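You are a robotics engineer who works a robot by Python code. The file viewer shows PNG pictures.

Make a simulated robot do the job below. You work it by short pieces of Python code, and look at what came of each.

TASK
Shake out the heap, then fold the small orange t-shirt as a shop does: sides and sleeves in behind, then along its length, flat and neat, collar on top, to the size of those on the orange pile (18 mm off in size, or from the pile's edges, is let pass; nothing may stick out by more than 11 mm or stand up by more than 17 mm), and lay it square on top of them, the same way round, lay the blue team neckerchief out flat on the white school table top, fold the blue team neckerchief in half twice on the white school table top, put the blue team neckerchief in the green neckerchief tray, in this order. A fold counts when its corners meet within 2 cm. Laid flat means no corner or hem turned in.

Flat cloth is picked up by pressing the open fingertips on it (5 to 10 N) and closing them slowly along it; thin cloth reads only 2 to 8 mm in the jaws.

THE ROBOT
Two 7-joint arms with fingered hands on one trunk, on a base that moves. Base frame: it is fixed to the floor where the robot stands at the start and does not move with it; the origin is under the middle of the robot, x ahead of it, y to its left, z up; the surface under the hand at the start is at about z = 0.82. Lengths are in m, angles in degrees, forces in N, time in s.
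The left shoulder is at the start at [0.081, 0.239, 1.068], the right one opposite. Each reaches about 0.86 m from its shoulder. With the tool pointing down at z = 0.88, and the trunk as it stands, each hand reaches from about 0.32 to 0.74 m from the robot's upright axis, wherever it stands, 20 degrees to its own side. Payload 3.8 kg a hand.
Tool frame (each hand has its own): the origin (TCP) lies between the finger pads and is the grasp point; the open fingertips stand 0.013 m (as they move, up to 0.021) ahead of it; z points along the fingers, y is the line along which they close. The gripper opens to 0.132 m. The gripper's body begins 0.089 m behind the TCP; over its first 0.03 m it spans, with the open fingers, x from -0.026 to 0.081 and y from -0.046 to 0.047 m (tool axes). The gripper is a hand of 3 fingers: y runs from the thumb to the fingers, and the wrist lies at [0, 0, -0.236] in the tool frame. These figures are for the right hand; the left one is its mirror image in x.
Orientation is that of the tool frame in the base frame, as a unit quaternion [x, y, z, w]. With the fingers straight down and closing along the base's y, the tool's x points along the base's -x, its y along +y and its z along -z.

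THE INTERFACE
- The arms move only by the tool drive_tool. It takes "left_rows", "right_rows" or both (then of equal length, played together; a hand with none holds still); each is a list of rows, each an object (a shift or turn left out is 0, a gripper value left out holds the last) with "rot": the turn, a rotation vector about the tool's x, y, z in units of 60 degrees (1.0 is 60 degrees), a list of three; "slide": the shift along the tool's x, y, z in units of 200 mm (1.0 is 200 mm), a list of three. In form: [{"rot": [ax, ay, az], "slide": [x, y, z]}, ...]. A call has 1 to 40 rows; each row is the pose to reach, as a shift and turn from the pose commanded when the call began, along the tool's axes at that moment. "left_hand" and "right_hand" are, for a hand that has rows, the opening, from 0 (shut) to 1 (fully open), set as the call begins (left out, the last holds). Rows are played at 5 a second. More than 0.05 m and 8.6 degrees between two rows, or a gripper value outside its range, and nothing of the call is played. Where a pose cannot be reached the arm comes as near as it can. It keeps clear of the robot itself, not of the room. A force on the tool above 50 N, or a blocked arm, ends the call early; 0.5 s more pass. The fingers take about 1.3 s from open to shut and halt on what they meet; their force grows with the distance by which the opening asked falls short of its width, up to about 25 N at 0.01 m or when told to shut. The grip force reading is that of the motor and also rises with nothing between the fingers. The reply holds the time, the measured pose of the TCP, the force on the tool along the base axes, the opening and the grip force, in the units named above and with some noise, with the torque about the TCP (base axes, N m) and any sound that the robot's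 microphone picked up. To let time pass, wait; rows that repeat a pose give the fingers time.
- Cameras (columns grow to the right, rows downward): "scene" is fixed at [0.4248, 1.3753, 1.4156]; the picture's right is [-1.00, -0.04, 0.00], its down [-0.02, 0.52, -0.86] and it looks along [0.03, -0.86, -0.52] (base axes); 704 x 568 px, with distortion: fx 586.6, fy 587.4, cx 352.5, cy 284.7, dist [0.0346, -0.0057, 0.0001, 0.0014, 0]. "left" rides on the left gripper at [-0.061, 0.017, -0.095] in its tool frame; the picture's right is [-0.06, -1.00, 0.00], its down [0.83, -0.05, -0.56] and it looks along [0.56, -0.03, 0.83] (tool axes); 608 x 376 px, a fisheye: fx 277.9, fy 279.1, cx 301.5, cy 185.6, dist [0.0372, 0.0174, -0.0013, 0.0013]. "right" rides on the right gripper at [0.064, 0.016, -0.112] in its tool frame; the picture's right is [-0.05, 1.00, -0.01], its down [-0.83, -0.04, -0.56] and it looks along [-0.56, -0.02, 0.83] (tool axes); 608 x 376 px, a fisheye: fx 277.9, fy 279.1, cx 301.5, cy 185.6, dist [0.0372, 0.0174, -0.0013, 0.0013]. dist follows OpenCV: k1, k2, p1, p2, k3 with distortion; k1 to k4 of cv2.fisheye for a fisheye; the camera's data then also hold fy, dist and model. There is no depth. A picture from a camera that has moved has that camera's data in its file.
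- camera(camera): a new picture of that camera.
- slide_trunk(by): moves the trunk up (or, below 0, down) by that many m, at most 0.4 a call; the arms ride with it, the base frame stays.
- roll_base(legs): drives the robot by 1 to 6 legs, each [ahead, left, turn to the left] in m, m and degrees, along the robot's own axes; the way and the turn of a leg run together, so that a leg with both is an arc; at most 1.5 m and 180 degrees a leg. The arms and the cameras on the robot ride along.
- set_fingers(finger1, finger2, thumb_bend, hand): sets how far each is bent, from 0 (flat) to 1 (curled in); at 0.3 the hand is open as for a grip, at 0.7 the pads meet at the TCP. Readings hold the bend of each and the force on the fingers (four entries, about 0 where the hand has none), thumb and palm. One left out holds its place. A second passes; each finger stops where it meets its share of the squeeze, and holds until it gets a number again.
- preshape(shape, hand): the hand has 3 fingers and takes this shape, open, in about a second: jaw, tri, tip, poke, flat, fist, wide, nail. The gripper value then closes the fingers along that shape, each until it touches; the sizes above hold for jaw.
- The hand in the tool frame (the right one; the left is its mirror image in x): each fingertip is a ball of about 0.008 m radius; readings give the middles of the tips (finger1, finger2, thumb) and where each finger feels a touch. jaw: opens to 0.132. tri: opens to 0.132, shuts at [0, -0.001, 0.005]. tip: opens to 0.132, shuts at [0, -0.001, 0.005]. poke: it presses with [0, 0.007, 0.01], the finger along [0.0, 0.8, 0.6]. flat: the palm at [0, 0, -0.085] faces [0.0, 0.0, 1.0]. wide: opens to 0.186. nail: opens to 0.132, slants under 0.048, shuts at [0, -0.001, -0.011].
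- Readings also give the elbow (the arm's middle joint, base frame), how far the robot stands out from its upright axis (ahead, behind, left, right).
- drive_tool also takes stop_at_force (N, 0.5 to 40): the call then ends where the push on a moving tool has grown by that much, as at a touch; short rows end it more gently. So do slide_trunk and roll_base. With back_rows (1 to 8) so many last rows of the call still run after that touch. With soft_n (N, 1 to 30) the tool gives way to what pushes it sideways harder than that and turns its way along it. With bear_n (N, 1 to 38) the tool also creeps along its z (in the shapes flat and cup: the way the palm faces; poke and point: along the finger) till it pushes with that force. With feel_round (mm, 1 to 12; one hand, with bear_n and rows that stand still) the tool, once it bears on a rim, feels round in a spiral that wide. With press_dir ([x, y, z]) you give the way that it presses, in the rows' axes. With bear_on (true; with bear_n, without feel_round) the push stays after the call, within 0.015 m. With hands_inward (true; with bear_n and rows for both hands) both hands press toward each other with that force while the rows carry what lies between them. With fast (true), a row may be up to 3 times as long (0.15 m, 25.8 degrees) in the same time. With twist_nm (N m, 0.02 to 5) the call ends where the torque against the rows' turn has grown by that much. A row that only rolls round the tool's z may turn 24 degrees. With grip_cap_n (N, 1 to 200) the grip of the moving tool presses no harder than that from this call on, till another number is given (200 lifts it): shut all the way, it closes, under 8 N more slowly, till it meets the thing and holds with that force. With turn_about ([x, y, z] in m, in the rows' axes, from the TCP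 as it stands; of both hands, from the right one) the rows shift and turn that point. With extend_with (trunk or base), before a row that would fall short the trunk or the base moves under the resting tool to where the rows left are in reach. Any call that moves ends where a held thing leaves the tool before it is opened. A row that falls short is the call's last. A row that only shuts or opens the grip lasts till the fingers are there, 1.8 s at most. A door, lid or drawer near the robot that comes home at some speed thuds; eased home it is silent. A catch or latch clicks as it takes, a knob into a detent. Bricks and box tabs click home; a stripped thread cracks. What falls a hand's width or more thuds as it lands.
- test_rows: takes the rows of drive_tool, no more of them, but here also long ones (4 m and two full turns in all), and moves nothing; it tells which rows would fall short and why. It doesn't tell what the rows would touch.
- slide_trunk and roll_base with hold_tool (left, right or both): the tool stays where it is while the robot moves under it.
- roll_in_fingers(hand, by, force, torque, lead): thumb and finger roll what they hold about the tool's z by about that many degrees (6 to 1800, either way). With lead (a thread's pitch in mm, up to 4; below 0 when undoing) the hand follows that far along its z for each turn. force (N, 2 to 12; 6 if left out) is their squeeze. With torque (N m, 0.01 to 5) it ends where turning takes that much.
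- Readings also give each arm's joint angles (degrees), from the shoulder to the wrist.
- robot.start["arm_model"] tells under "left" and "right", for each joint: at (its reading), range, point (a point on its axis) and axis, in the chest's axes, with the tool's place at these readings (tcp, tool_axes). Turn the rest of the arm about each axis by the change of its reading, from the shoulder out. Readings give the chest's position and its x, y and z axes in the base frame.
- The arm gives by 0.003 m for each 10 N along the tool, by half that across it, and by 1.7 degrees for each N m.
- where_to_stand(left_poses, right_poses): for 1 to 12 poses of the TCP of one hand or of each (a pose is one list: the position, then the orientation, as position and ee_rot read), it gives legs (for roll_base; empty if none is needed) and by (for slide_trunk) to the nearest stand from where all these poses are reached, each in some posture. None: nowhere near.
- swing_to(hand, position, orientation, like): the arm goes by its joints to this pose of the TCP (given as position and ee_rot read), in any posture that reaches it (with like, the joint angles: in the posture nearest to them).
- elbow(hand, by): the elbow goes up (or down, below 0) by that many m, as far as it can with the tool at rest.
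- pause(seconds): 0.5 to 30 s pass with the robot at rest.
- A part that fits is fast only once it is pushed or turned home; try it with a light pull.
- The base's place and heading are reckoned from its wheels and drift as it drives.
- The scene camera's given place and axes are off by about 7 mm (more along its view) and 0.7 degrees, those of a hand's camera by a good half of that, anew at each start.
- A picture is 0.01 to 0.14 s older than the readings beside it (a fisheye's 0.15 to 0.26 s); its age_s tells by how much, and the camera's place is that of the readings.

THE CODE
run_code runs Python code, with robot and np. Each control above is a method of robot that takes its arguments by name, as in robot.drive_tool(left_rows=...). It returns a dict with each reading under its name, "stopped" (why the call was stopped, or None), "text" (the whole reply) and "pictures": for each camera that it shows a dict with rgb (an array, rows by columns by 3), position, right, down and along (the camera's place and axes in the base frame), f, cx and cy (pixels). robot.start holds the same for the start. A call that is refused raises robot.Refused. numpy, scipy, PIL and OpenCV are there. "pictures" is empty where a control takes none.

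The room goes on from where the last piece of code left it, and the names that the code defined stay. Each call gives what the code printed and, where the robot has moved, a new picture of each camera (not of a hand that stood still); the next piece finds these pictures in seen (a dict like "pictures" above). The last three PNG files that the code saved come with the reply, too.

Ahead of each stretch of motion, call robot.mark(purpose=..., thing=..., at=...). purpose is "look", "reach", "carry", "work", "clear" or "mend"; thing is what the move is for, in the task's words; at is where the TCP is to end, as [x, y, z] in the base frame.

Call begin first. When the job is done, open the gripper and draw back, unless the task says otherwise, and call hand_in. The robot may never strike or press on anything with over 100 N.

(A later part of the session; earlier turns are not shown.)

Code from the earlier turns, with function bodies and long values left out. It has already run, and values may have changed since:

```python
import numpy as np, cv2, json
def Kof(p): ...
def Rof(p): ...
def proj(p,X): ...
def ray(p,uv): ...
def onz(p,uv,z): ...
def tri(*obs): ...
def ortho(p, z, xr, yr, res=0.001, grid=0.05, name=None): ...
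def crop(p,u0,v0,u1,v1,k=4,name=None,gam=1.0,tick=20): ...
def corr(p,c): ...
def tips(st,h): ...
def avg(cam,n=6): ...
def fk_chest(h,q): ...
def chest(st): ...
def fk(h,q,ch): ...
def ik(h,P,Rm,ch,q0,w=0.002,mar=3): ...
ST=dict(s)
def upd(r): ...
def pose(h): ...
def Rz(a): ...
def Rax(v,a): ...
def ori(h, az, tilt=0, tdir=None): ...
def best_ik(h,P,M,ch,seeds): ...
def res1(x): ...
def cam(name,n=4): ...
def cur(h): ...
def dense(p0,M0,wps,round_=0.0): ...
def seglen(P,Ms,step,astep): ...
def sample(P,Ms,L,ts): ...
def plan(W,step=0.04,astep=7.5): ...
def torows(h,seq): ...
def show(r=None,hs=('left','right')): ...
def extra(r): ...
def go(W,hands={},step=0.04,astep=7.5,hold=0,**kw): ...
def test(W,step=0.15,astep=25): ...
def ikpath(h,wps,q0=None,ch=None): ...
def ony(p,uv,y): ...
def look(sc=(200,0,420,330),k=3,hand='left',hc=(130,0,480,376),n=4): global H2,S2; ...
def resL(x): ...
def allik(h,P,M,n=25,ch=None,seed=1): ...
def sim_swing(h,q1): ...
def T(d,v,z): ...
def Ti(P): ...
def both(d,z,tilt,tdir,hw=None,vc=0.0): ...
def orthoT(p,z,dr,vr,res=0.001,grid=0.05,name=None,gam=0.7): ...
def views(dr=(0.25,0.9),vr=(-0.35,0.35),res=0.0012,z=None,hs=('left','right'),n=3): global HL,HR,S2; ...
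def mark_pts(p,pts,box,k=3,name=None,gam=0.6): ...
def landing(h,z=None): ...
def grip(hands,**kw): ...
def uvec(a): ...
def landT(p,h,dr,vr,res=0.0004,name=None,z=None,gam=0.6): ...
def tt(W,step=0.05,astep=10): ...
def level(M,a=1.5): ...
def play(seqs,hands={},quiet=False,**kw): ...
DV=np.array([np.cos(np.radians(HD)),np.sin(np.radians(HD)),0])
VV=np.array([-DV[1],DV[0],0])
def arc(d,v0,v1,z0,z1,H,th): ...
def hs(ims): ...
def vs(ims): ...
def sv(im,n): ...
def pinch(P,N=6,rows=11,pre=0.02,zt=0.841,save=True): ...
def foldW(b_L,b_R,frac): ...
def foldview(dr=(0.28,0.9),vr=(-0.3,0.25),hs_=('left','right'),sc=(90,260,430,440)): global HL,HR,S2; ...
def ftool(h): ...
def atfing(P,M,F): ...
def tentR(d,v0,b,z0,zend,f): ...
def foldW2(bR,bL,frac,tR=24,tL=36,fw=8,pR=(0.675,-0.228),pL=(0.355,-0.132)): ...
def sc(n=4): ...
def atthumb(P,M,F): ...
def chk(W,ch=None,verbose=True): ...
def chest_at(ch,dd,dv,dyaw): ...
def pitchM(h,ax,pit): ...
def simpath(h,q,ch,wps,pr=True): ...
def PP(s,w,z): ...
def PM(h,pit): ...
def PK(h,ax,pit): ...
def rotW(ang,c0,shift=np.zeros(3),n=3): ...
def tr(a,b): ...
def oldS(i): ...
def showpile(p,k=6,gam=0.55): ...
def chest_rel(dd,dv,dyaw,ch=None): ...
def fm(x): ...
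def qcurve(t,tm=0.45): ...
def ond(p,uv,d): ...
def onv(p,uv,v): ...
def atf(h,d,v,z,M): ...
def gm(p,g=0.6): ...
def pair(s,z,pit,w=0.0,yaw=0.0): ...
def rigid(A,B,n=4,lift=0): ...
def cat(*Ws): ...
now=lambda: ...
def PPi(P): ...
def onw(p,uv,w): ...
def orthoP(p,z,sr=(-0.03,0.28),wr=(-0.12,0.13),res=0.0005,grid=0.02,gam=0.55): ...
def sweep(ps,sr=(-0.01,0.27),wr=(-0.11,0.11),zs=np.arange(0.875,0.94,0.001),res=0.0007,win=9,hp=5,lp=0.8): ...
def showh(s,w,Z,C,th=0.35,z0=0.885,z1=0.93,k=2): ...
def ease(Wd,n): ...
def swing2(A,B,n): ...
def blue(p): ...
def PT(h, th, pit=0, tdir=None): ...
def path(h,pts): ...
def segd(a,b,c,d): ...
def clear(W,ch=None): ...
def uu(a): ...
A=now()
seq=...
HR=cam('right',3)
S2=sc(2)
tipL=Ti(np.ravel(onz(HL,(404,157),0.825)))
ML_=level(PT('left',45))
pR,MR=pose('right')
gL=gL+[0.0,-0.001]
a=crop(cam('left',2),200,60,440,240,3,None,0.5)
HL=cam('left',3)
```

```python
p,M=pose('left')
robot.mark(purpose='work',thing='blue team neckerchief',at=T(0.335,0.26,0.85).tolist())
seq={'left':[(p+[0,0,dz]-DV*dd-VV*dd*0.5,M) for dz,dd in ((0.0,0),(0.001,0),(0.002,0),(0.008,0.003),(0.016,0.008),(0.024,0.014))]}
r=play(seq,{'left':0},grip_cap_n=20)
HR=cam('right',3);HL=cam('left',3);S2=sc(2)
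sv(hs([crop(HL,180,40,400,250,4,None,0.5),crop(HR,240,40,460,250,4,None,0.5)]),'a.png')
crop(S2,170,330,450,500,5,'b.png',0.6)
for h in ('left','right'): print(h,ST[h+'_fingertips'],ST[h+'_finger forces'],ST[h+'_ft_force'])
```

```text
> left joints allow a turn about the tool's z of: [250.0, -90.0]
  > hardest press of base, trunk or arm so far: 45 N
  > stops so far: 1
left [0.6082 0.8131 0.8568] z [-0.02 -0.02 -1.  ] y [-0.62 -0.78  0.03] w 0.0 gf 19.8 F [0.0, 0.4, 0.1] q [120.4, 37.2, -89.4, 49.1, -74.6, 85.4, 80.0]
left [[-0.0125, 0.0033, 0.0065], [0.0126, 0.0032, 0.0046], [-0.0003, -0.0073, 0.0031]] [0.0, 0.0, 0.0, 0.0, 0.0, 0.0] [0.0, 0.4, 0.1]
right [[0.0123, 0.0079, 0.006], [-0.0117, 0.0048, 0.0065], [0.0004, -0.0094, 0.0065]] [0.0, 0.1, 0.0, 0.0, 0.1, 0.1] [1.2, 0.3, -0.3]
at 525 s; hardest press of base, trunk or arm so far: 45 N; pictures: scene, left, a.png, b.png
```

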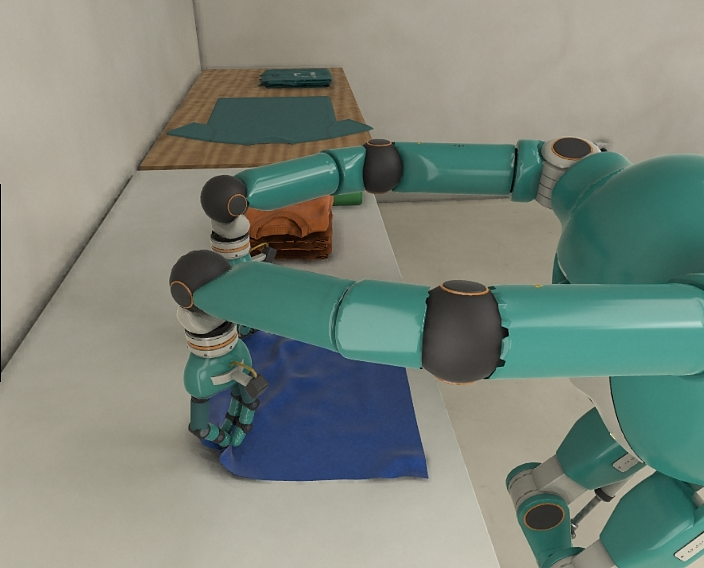

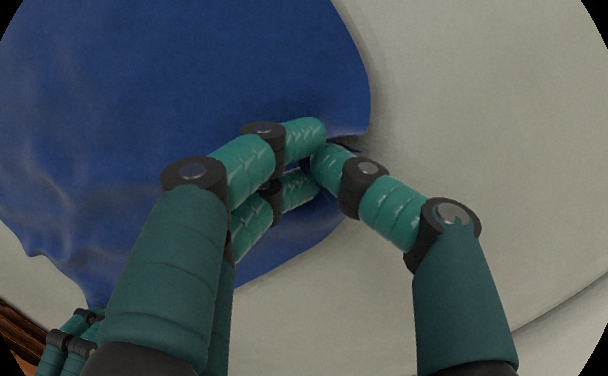

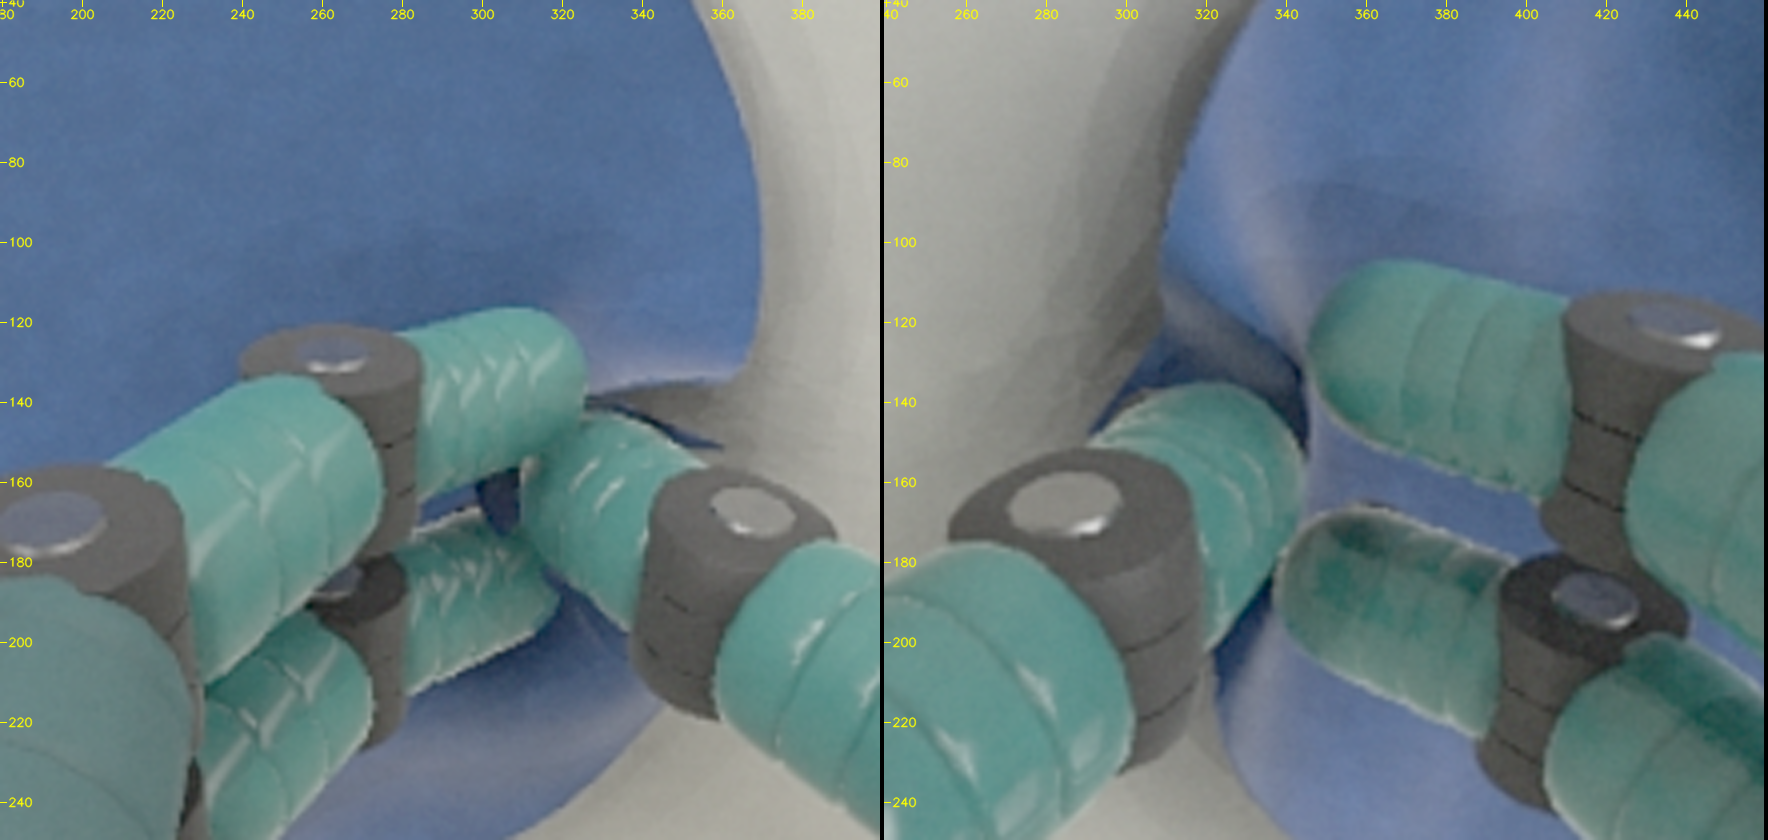

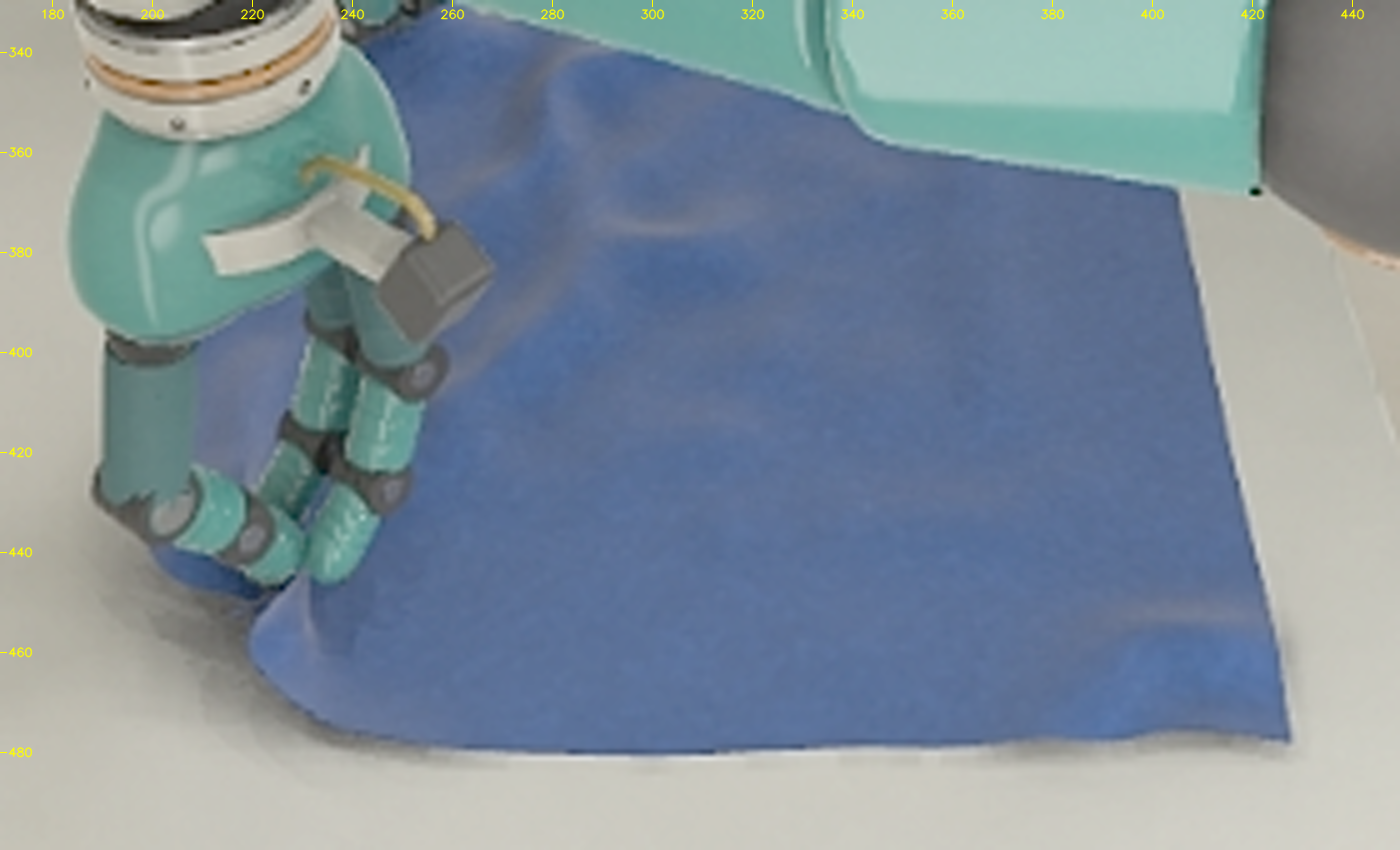

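```python
print('NL',Ti(np.ravel(onz(S2,(428,478),0.825))))
A=now();sL=Ti(A['left'][0]);sR=Ti(A['right'][0]);print(sL,sR)
eL=np.array([0.385,0.264]);eR=np.array([0.355,0.025])
def foldseq(s,e,h,th0,th1,H,fs,zend=0.852,sq=0.0,sqdir=(0,0)):
    o=[]
    for f in fs:
        xy=s[:2]+(e-s[:2])*f+np.array(sqdir)*sq*np.sin(np.pi*f)
        z=s[2]+(zend-s[2])*f+H*np.sin(np.pi*f)**1.0
        g=np.clip((f-0.08)/0.8,0,1)
        o.append((T(xy[0],xy[1],z),PT(h,th0+(th1-th0)*g)))
    return o
fs=np.linspace(0,0.85,15)[1:]
seq={'left':foldseq(sL,eL,'left',45,-43,0.07,fs,sq=0.004,sqdir=(0,-1)),'right':foldseq(sR,eR,'right',-46,47,0.078,fs,sq=0.002,sqdir=(0,1))}
if chk(seq):
    robot.mark(purpose='work',thing='blue team neckerchief',at=T(*eR,0.85).tolist())
    r=play(seq)
    HR=cam('right',3);HL=cam('left',3);S2=sc(2)
    sv(hs([orthoT(HL,0.825,(0.27,0.55),(-0.07,0.35),0.0005,0.02),orthoT(HR,0.825,(0.27,0.55),(-0.07,0.35),0.0005,0.02)]),'a.png')
    crop(S2,230,300,470,500,5,'b.png',0.6)
```

```text
NL [0.3342 0.3162 0.825 ]
[0.5904 0.2508 0.8568] [0.5951 0.0026 0.8579]
left ok margins [44. 66. 58. 36. 85. 27. 88.] q4max 108 |q6|min 84 elbow zmin 1.134 err 0.0 end [121.  62. -83. 108. -79.  84.  30.]
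right ok margins [56. 69. 77. 30. 67. 15. 28.] q4max 114 |q6|min 95 elbow zmin 1.092 err 0.0 end [ 107.   60.  -64.  114.   95.  -96. -144.]
  > left joints allow a turn about the tool's z of: [200.0, -140.0]
  > right joints allow a turn about the tool's z of: [310.0, -20.0]
  > hardest press of base, trunk or arm so far: 45 N
  > stops so far: 1
left [0.4338 0.8002 0.8849] z [ 0.  0. -1.] y [-0.84  0.54 -0.  ] w 0.0 gf 19.7 F [0.3, 0.3, 0.3] q [121.1, 62.0, -83.5, 107.9, -78.9, 83.8, 30.6]
right [0.4376 0.5615 0.8881] z [ 0. -0. -1.] y [-0.63 -0.78 -0.  ] w 0.0 gf 19.7 F [-0.3, 4.5, 0.5] q [107.1, 60.2, -63.8, 114.3, 95.2, -95.9, -144.0]
at 528 s; hardest press of base, trunk or arm so far: 45 N; pictures: scene, right, left, a.png, b.png
```

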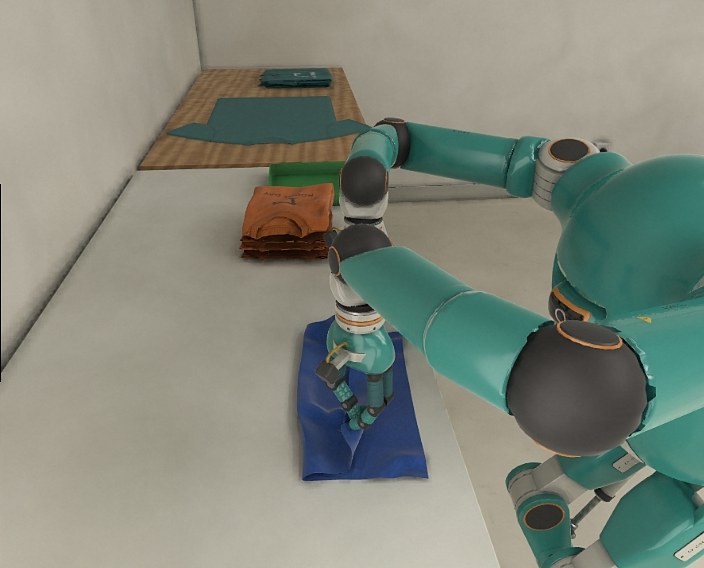

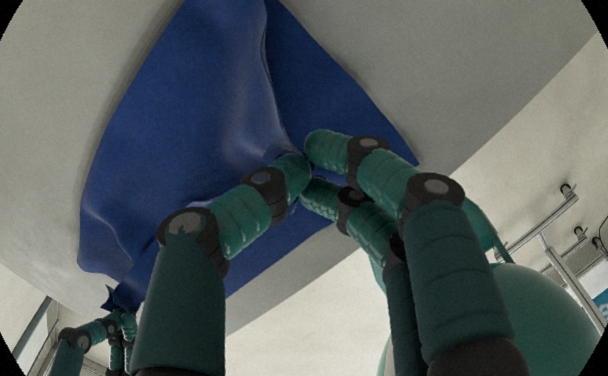

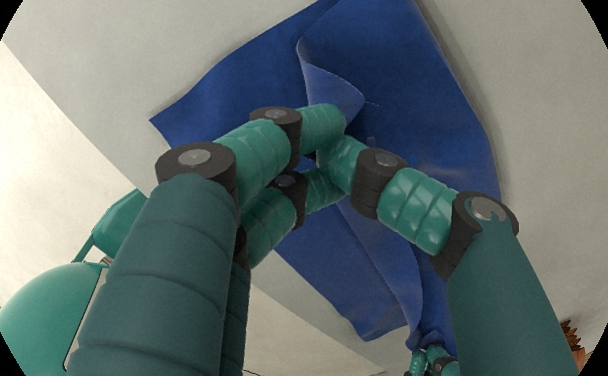

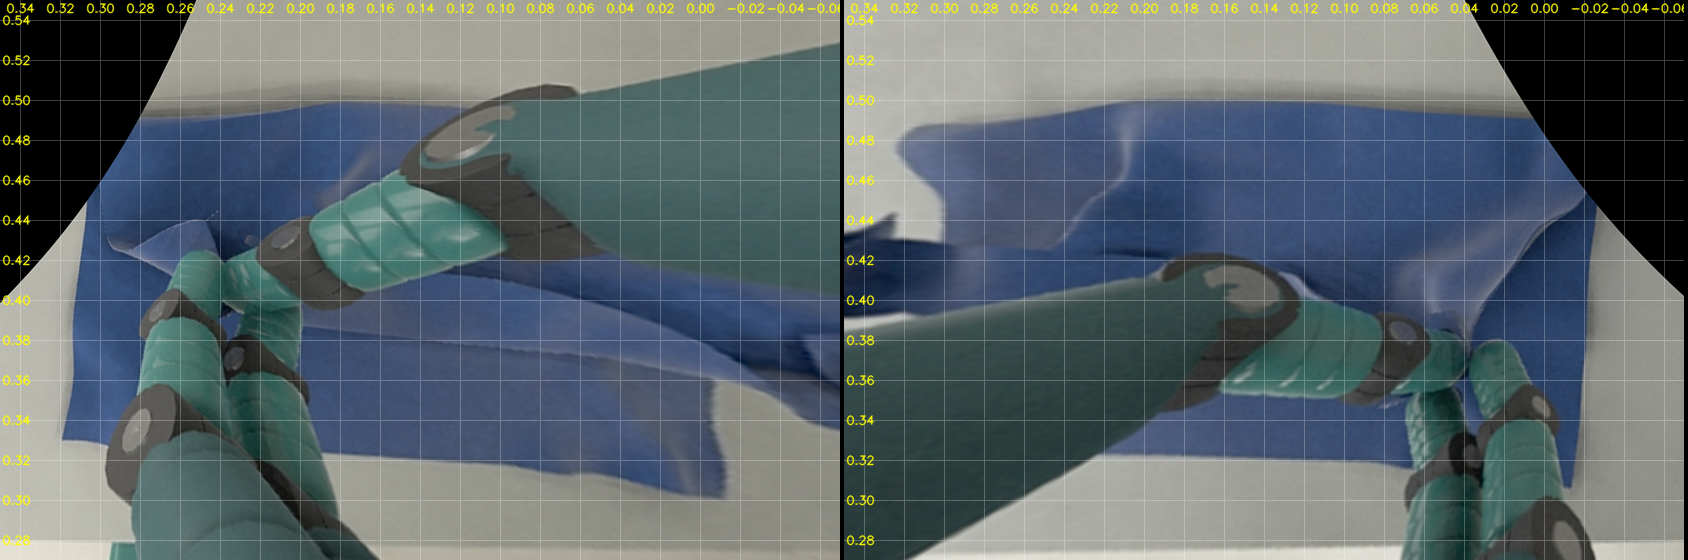

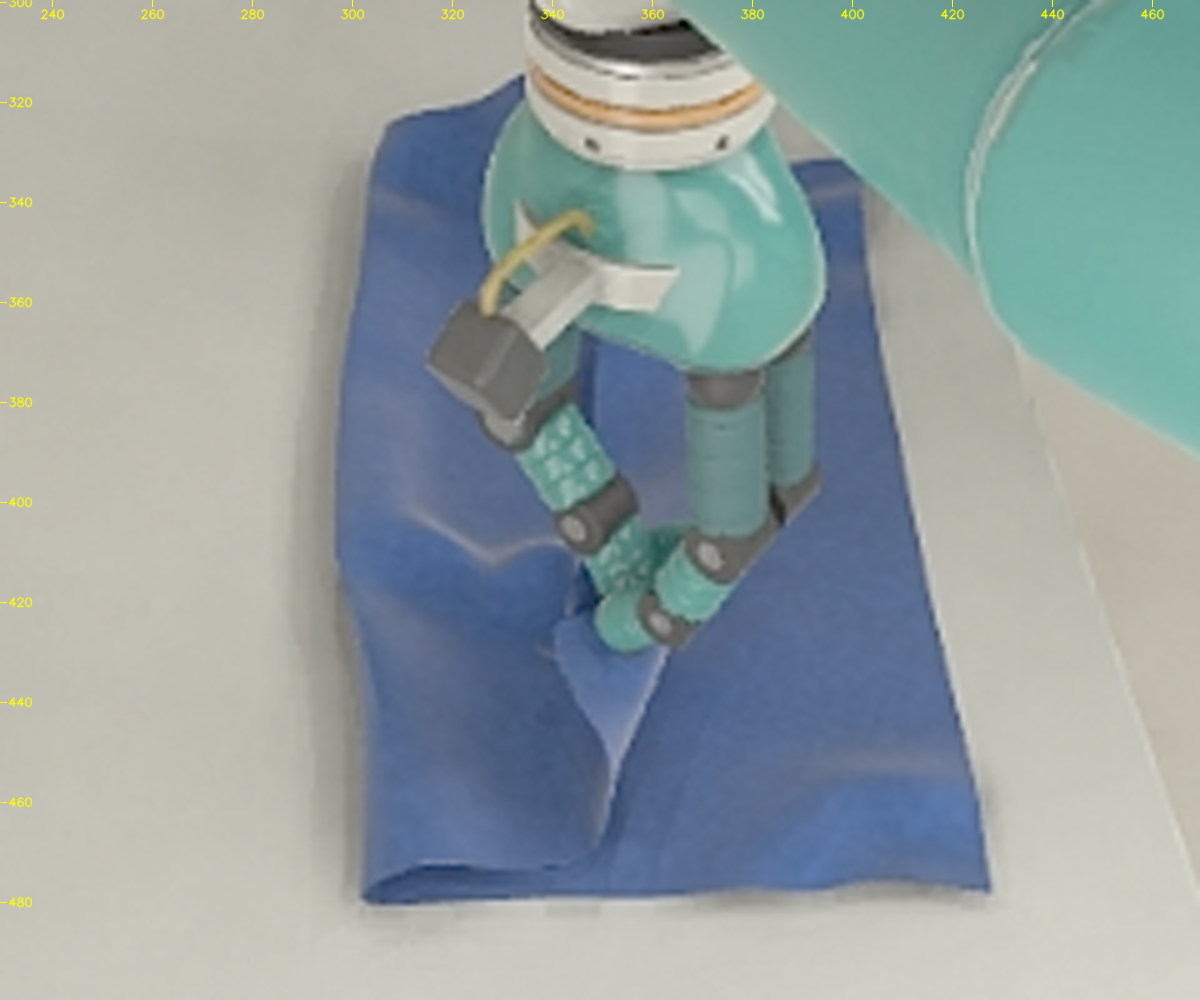

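```python
crop(HL,130,0,520,376,3,'a.png',0.45);crop(HR,60,0,450,376,3,'b.png',0.42)
print(Ti(np.ravel(onz(S2,(302,480),0.827))),Ti(np.ravel(onz(S2,(428,478),0.825))),Ti(np.ravel(onz(HL,(149,119),0.825))),Ti(np.ravel(onz(HR,(419,165),0.825))))
for h,p in (('left',HL),('right',HR)): print(Ti(pose(h)[0]),[np.round(proj(p,t)) for t in tips(ST,h)])
```

```text
[0.4959 0.3064 0.827 ] [0.3342 0.3162 0.825 ] [0.331  0.3191 0.825 ] [ 0.3053 -0.0126  0.825 ]
[0.4157 0.2593 0.8849] [array([[322., 123.]]), array([[331., 182.]]), array([[338., 157.]])]
[0.3904 0.0219 0.8881] [array([[313., 144.]]), array([[306., 191.]]), array([[284., 171.]])]
at 528 s; hardest press of base, trunk or arm so far: 45 N; pictures: a.png, b.png
```

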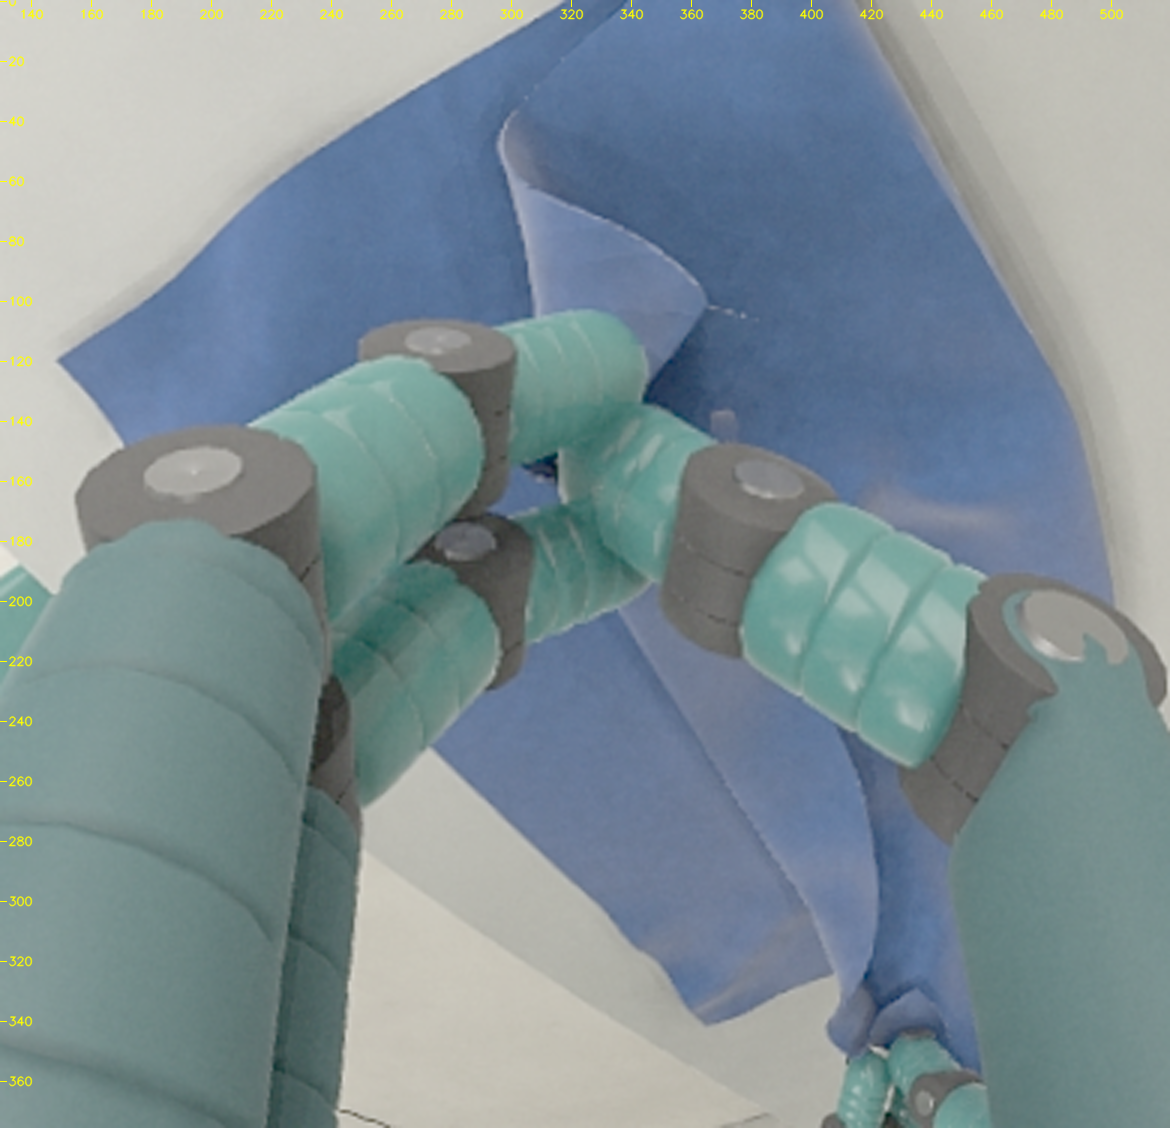

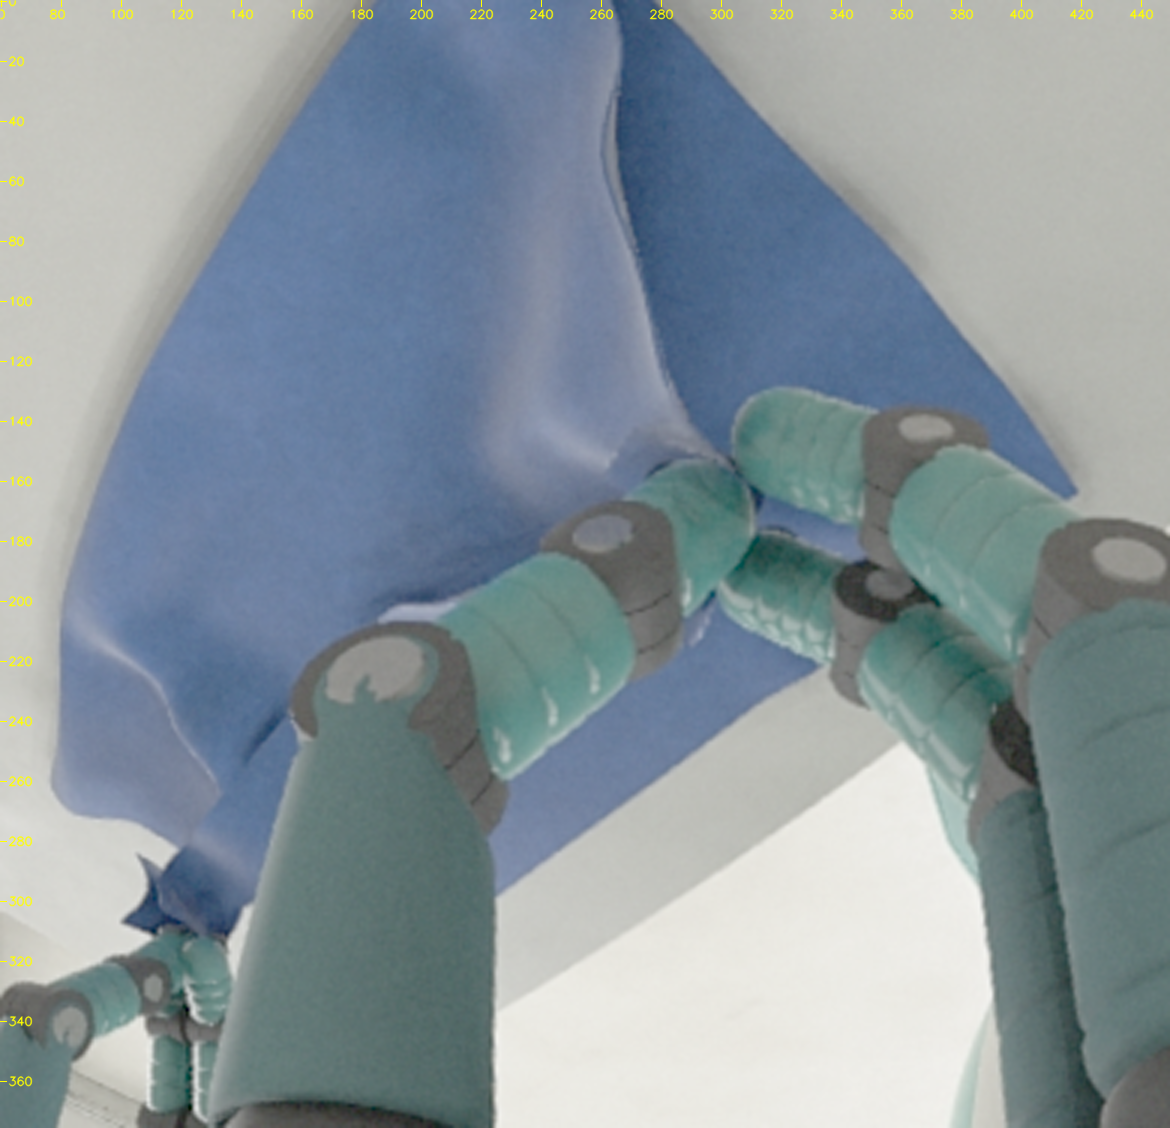

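```python
eL=np.array([0.382,0.267]);eR=np.array([0.348,0.018])
A=now();sL=Ti(A['left'][0]);sR=Ti(A['right'][0])
seq={'left':[],'right':[]}
for f,g in ((0.35,0.2),(0.65,0.45),(0.88,0.72),(1,0.92),(1,1)):
    seq['left'].append((T(*(sL[:2]+(eL-sL[:2])*f),sL[2]+(0.856-sL[2])*g),PT('left',-40-8*f)))
    seq['right'].append((T(*(sR[:2]+(eR-sR[:2])*f),sR[2]+(0.858-sR[2])*g),PT('right',44-2*f)))
if chk(seq):
    robot.mark(purpose='work',thing='blue team neckerchief',at=T(*eR,0.858).tolist())
    r=play(seq)
    HR=cam('right',3);HL=cam('left',3);S2=sc(2)
    sv(hs([crop(HL,130,0,520,376,2,None,0.45),crop(HR,60,0,450,376,2,None,0.42)]),'a.png')
    crop(S2,270,300,470,500,5,'b.png',0.6)
```

```text
left ok margins [ 50.  82.  63.  28.  82.  33. 143.] q4max 116 |q6|min 81 elbow zmin 1.137 err 0.0 end [118.  65. -84. 116. -82.  81.  27.]
right ok margins [64. 84. 82. 20. 69. 20. 33.] q4max 124 |q6|min 93 elbow zmin 1.078 err 0.0 end [ 103.   62.  -65.  124.   93.  -93. -135.]
  > left joints allow a turn about the tool's z of: [200.0, -140.0]
  > right joints allow a turn about the tool's z of: [300.0, -30.0]
  > hardest press of base, trunk or arm so far: 45 N
  > stops so far: 1
left [0.3989 0.8036 0.856 ] z [ 0.  0. -1.] y [-0.76  0.65  0.  ] w 0.0 gf 20.1 F [0.3, 0.6, 0.0] q [117.7, 64.7, -84.0, 116.6, -82.4, 80.9, 27.7]
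right [0.3956 0.5533 0.8568] z [-0.  0. -1.] y [-0.66 -0.75 -0.  ] w 0.0 gf 19.9 F [-0.3, 4.1, 0.7] q [103.8, 62.2, -65.7, 124.2, 92.7, -92.1, -135.0]
at 529 s; hardest press of base, trunk or arm so far: 45 N; pictures: scene, right, left, a.png, b.png
```

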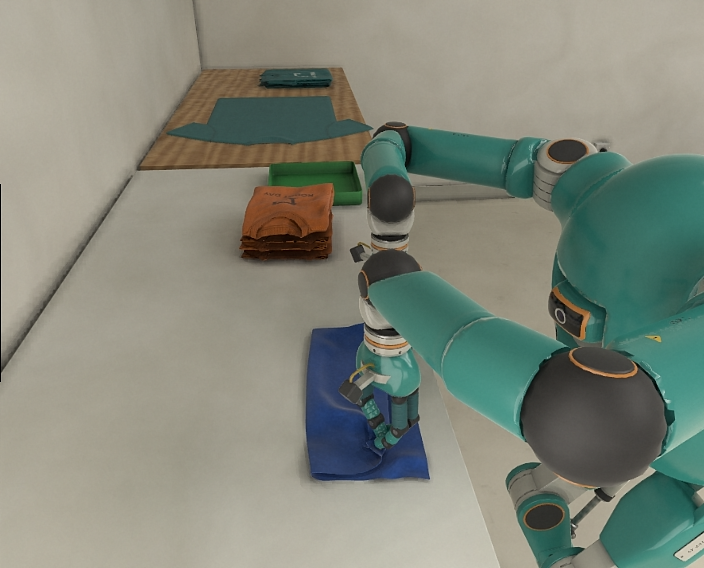

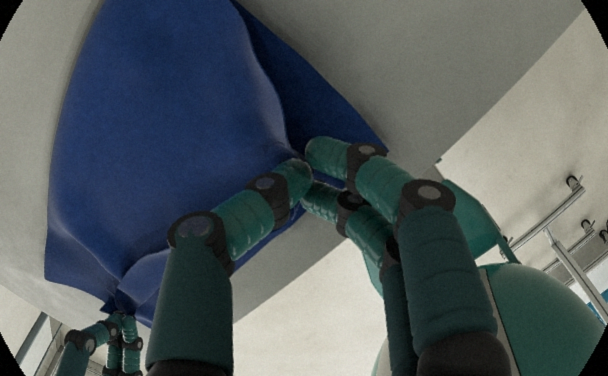

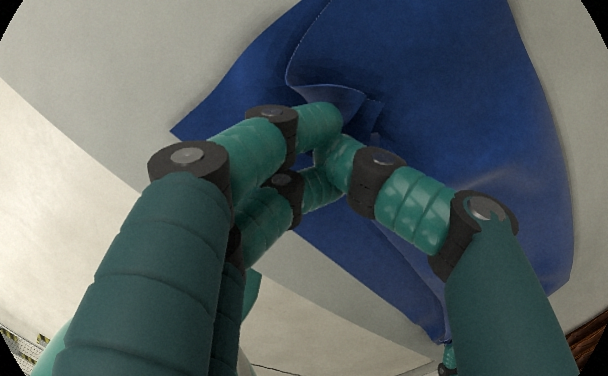

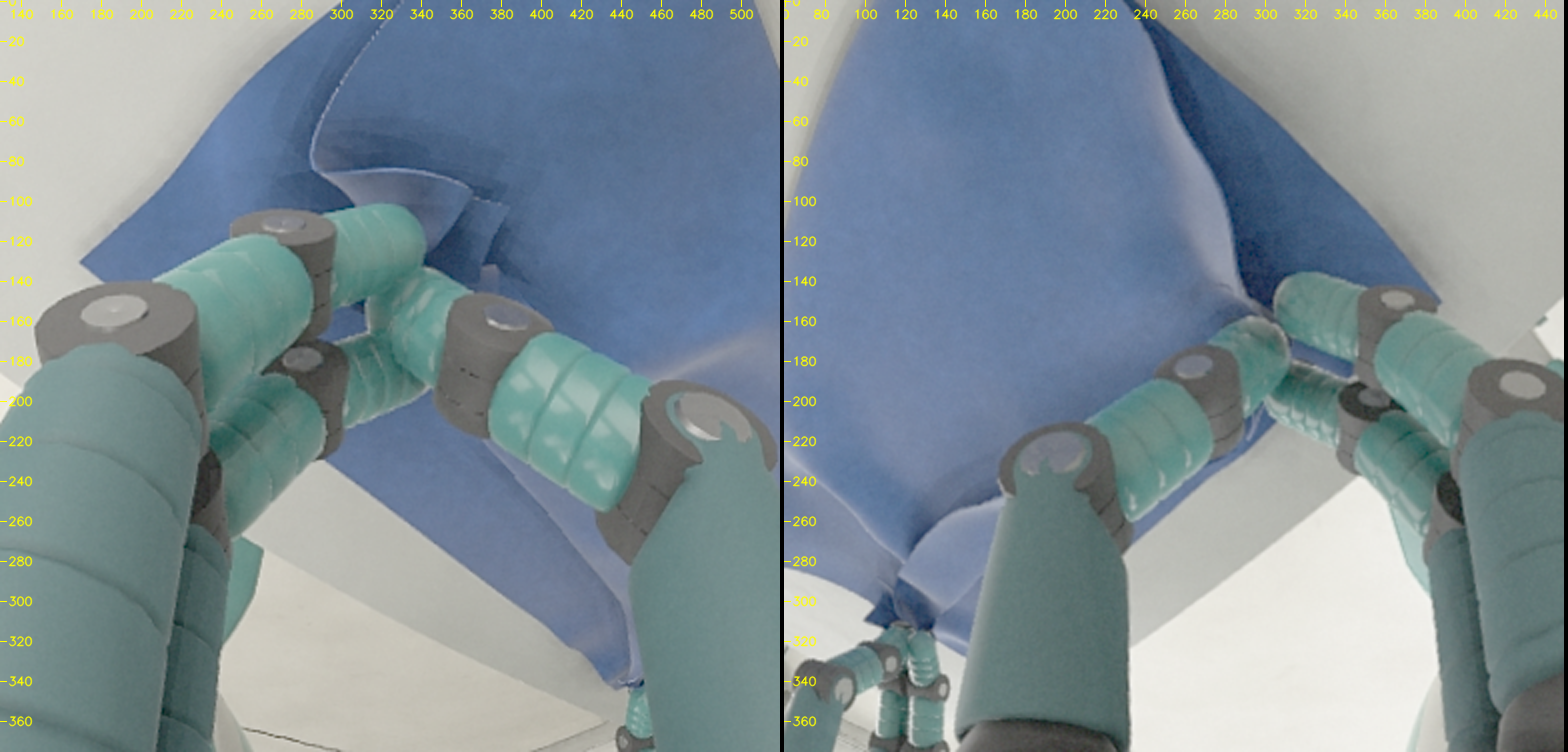

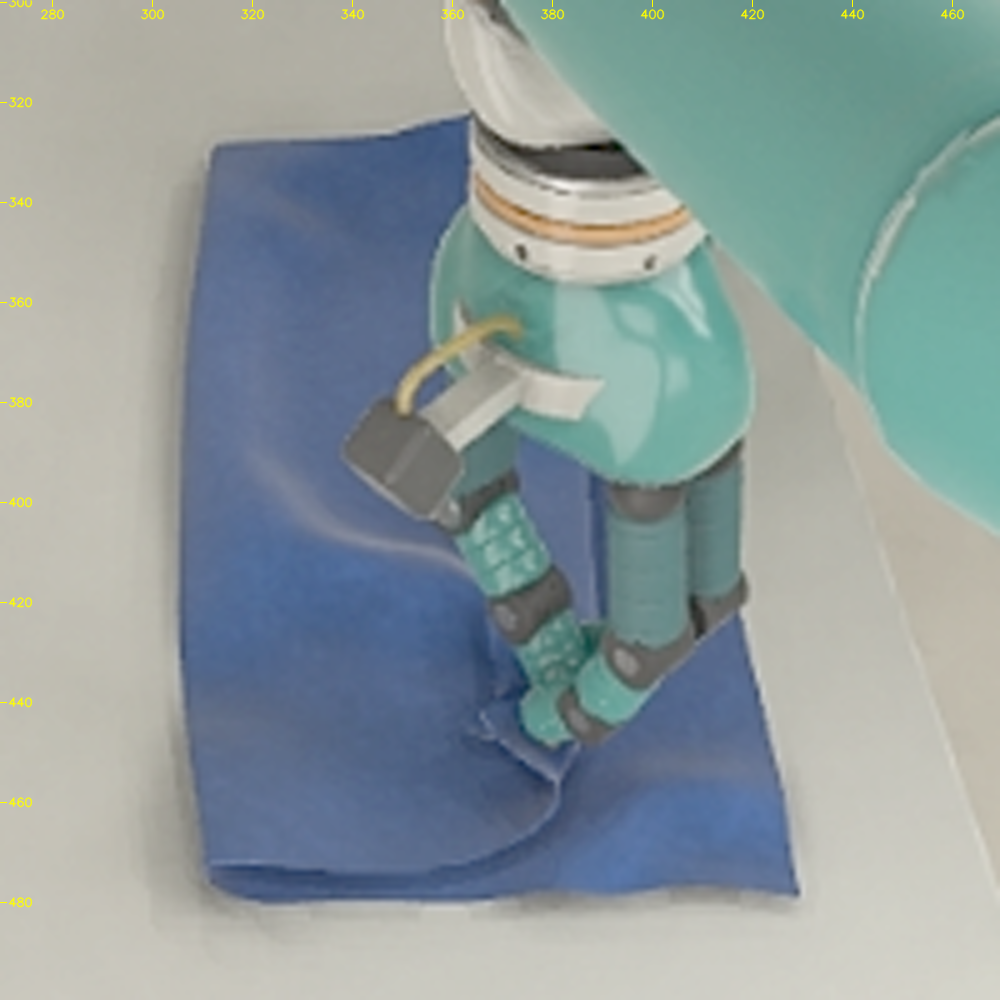

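```python
f=lambda p,uv,z: Ti(np.ravel(onz(p,uv,z)))[:2].round(4)
print('fold L',f(S2,(311.5,476),0.829),'fold mid',f(S2,(305.5,420),0.829),'fold R',f(S2,(312,330),0.829))
print('NL',f(S2,(429.5,478.5),0.825),f(HL,(169,131),0.825),'NR',f(HR,(388,150),0.825))
sv(hs([orthoT(HL,0.829,(0.27,0.55),(-0.07,0.35),0.0005,0.02),orthoT(HR,0.829,(0.27,0.55),(-0.07,0.35),0.0005,0.02)]),'a.png')
orthoT(S2,0.827,(0.27,0.55),(-0.07,0.35),0.0004,0.02,'b.png')
```

```text
fold L [0.4836 0.3028] fold mid [0.489  0.1995] fold R [ 0.4722 -0.0276]
NL [0.3324 0.3172] [0.3283 0.3189] NR [ 0.308  -0.0124]
at 529 s; hardest press of base, trunk or arm so far: 45 N; pictures: a.png, b.png
```

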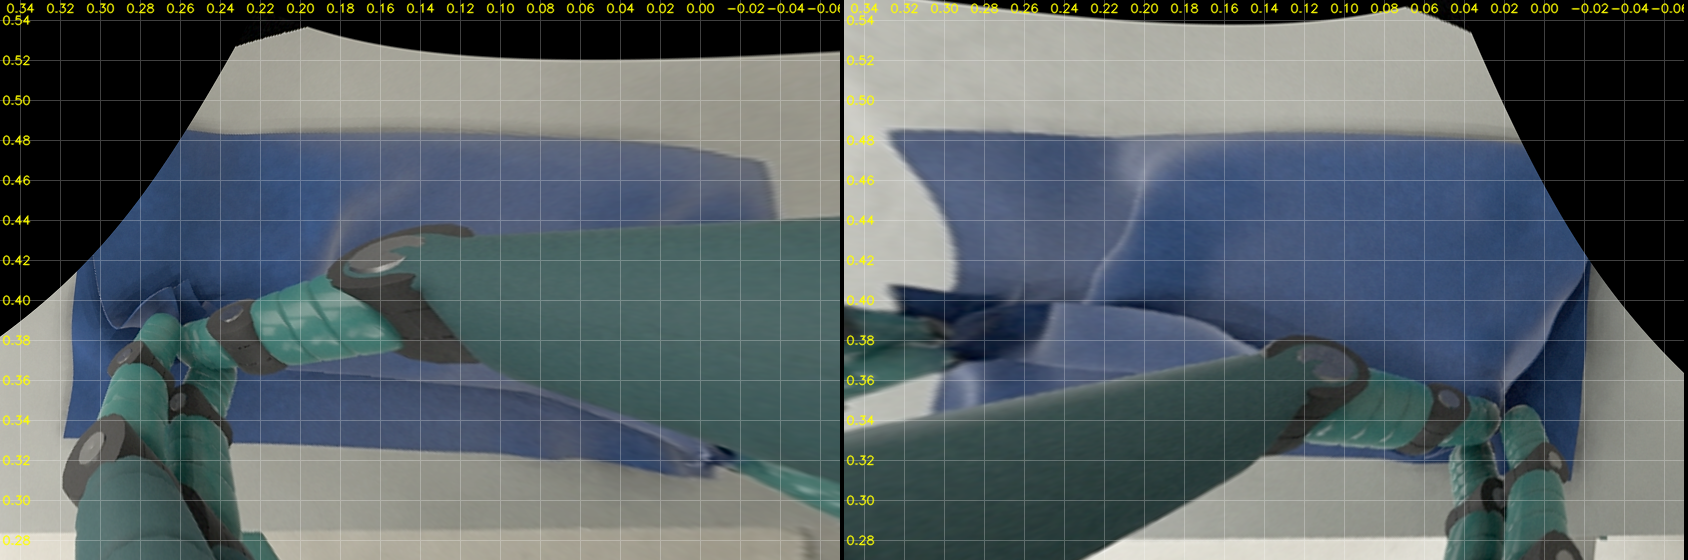

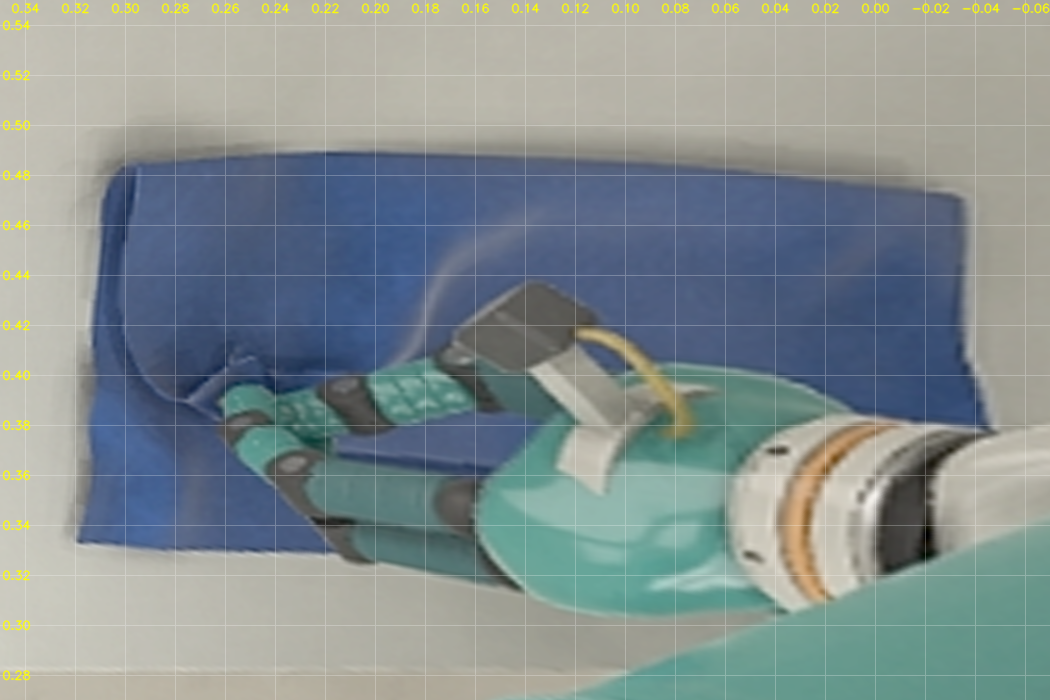

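```python
A=now()
pL=T(0.389,0.272,0.858);pR=A['right'][0]
r=play({'left':[((A['left'][0]+pL)/2,A['left'][1]),(pL,A['left'][1])],'right':[A['right']]*2},quiet=True)
robot.mark(purpose='clear',thing='blue team neckerchief',at=T(0.35,0.018,0.89).tolist())
seq={'left':[(pL+[0,0,dz],A['left'][1]) for dz in (0,0.001,0.004,0.01,0.016)],'right':[(pR+[0,0,dz],A['right'][1]) for dz in (0,0.001,0.004,0.01,0.016)]}
r=play(seq,{'left':0.06,'right':0.06},grip_cap_n=200)
print(r['stopped'])
HR=cam('right',3);HL=cam('left',3);S2=sc(2)
sv(hs([crop(HL,130,0,520,376,2,None,0.45),crop(HR,60,0,450,376,2,None,0.42)]),'a.png')
crop(S2,270,300,470,500,5,'b.png',0.6)
```

```text
> left joints allow a turn about the tool's z of: [190.0, -150.0]
  > right joints allow a turn about the tool's z of: [300.0, -30.0]
  > hardest press of base, trunk or arm so far: 45 N
  > stops so far: 1
  > left joints allow a turn about the tool's z of: [190.0, -150.0]
  > right joints allow a turn about the tool's z of: [300.0, -30.0]
  > hardest press of base, trunk or arm so far: 45 N
  > stops so far: 1
left [0.4056 0.809  0.8741] z [ 0. -0. -1.] y [-0.76  0.65 -0.  ] w 0.0603 gf 0.1 F [0.1, 0.5, -0.3] q [118.9, 65.6, -82.7, 115.0, -80.4, 82.7, 25.6]
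right [0.3954 0.5534 0.8729] z [-0.  0. -1.] y [-0.66 -0.75 -0.  ] w 0.0603 gf 0.0 F [-0.1, 4.9, 0.6] q [105.3, 62.5, -64.4, 124.0, 94.9, -93.4, -135.0]
None
at 532 s; hardest press of base, trunk or arm so far: 45 N; pictures: scene, right, left, a.png, b.png
```

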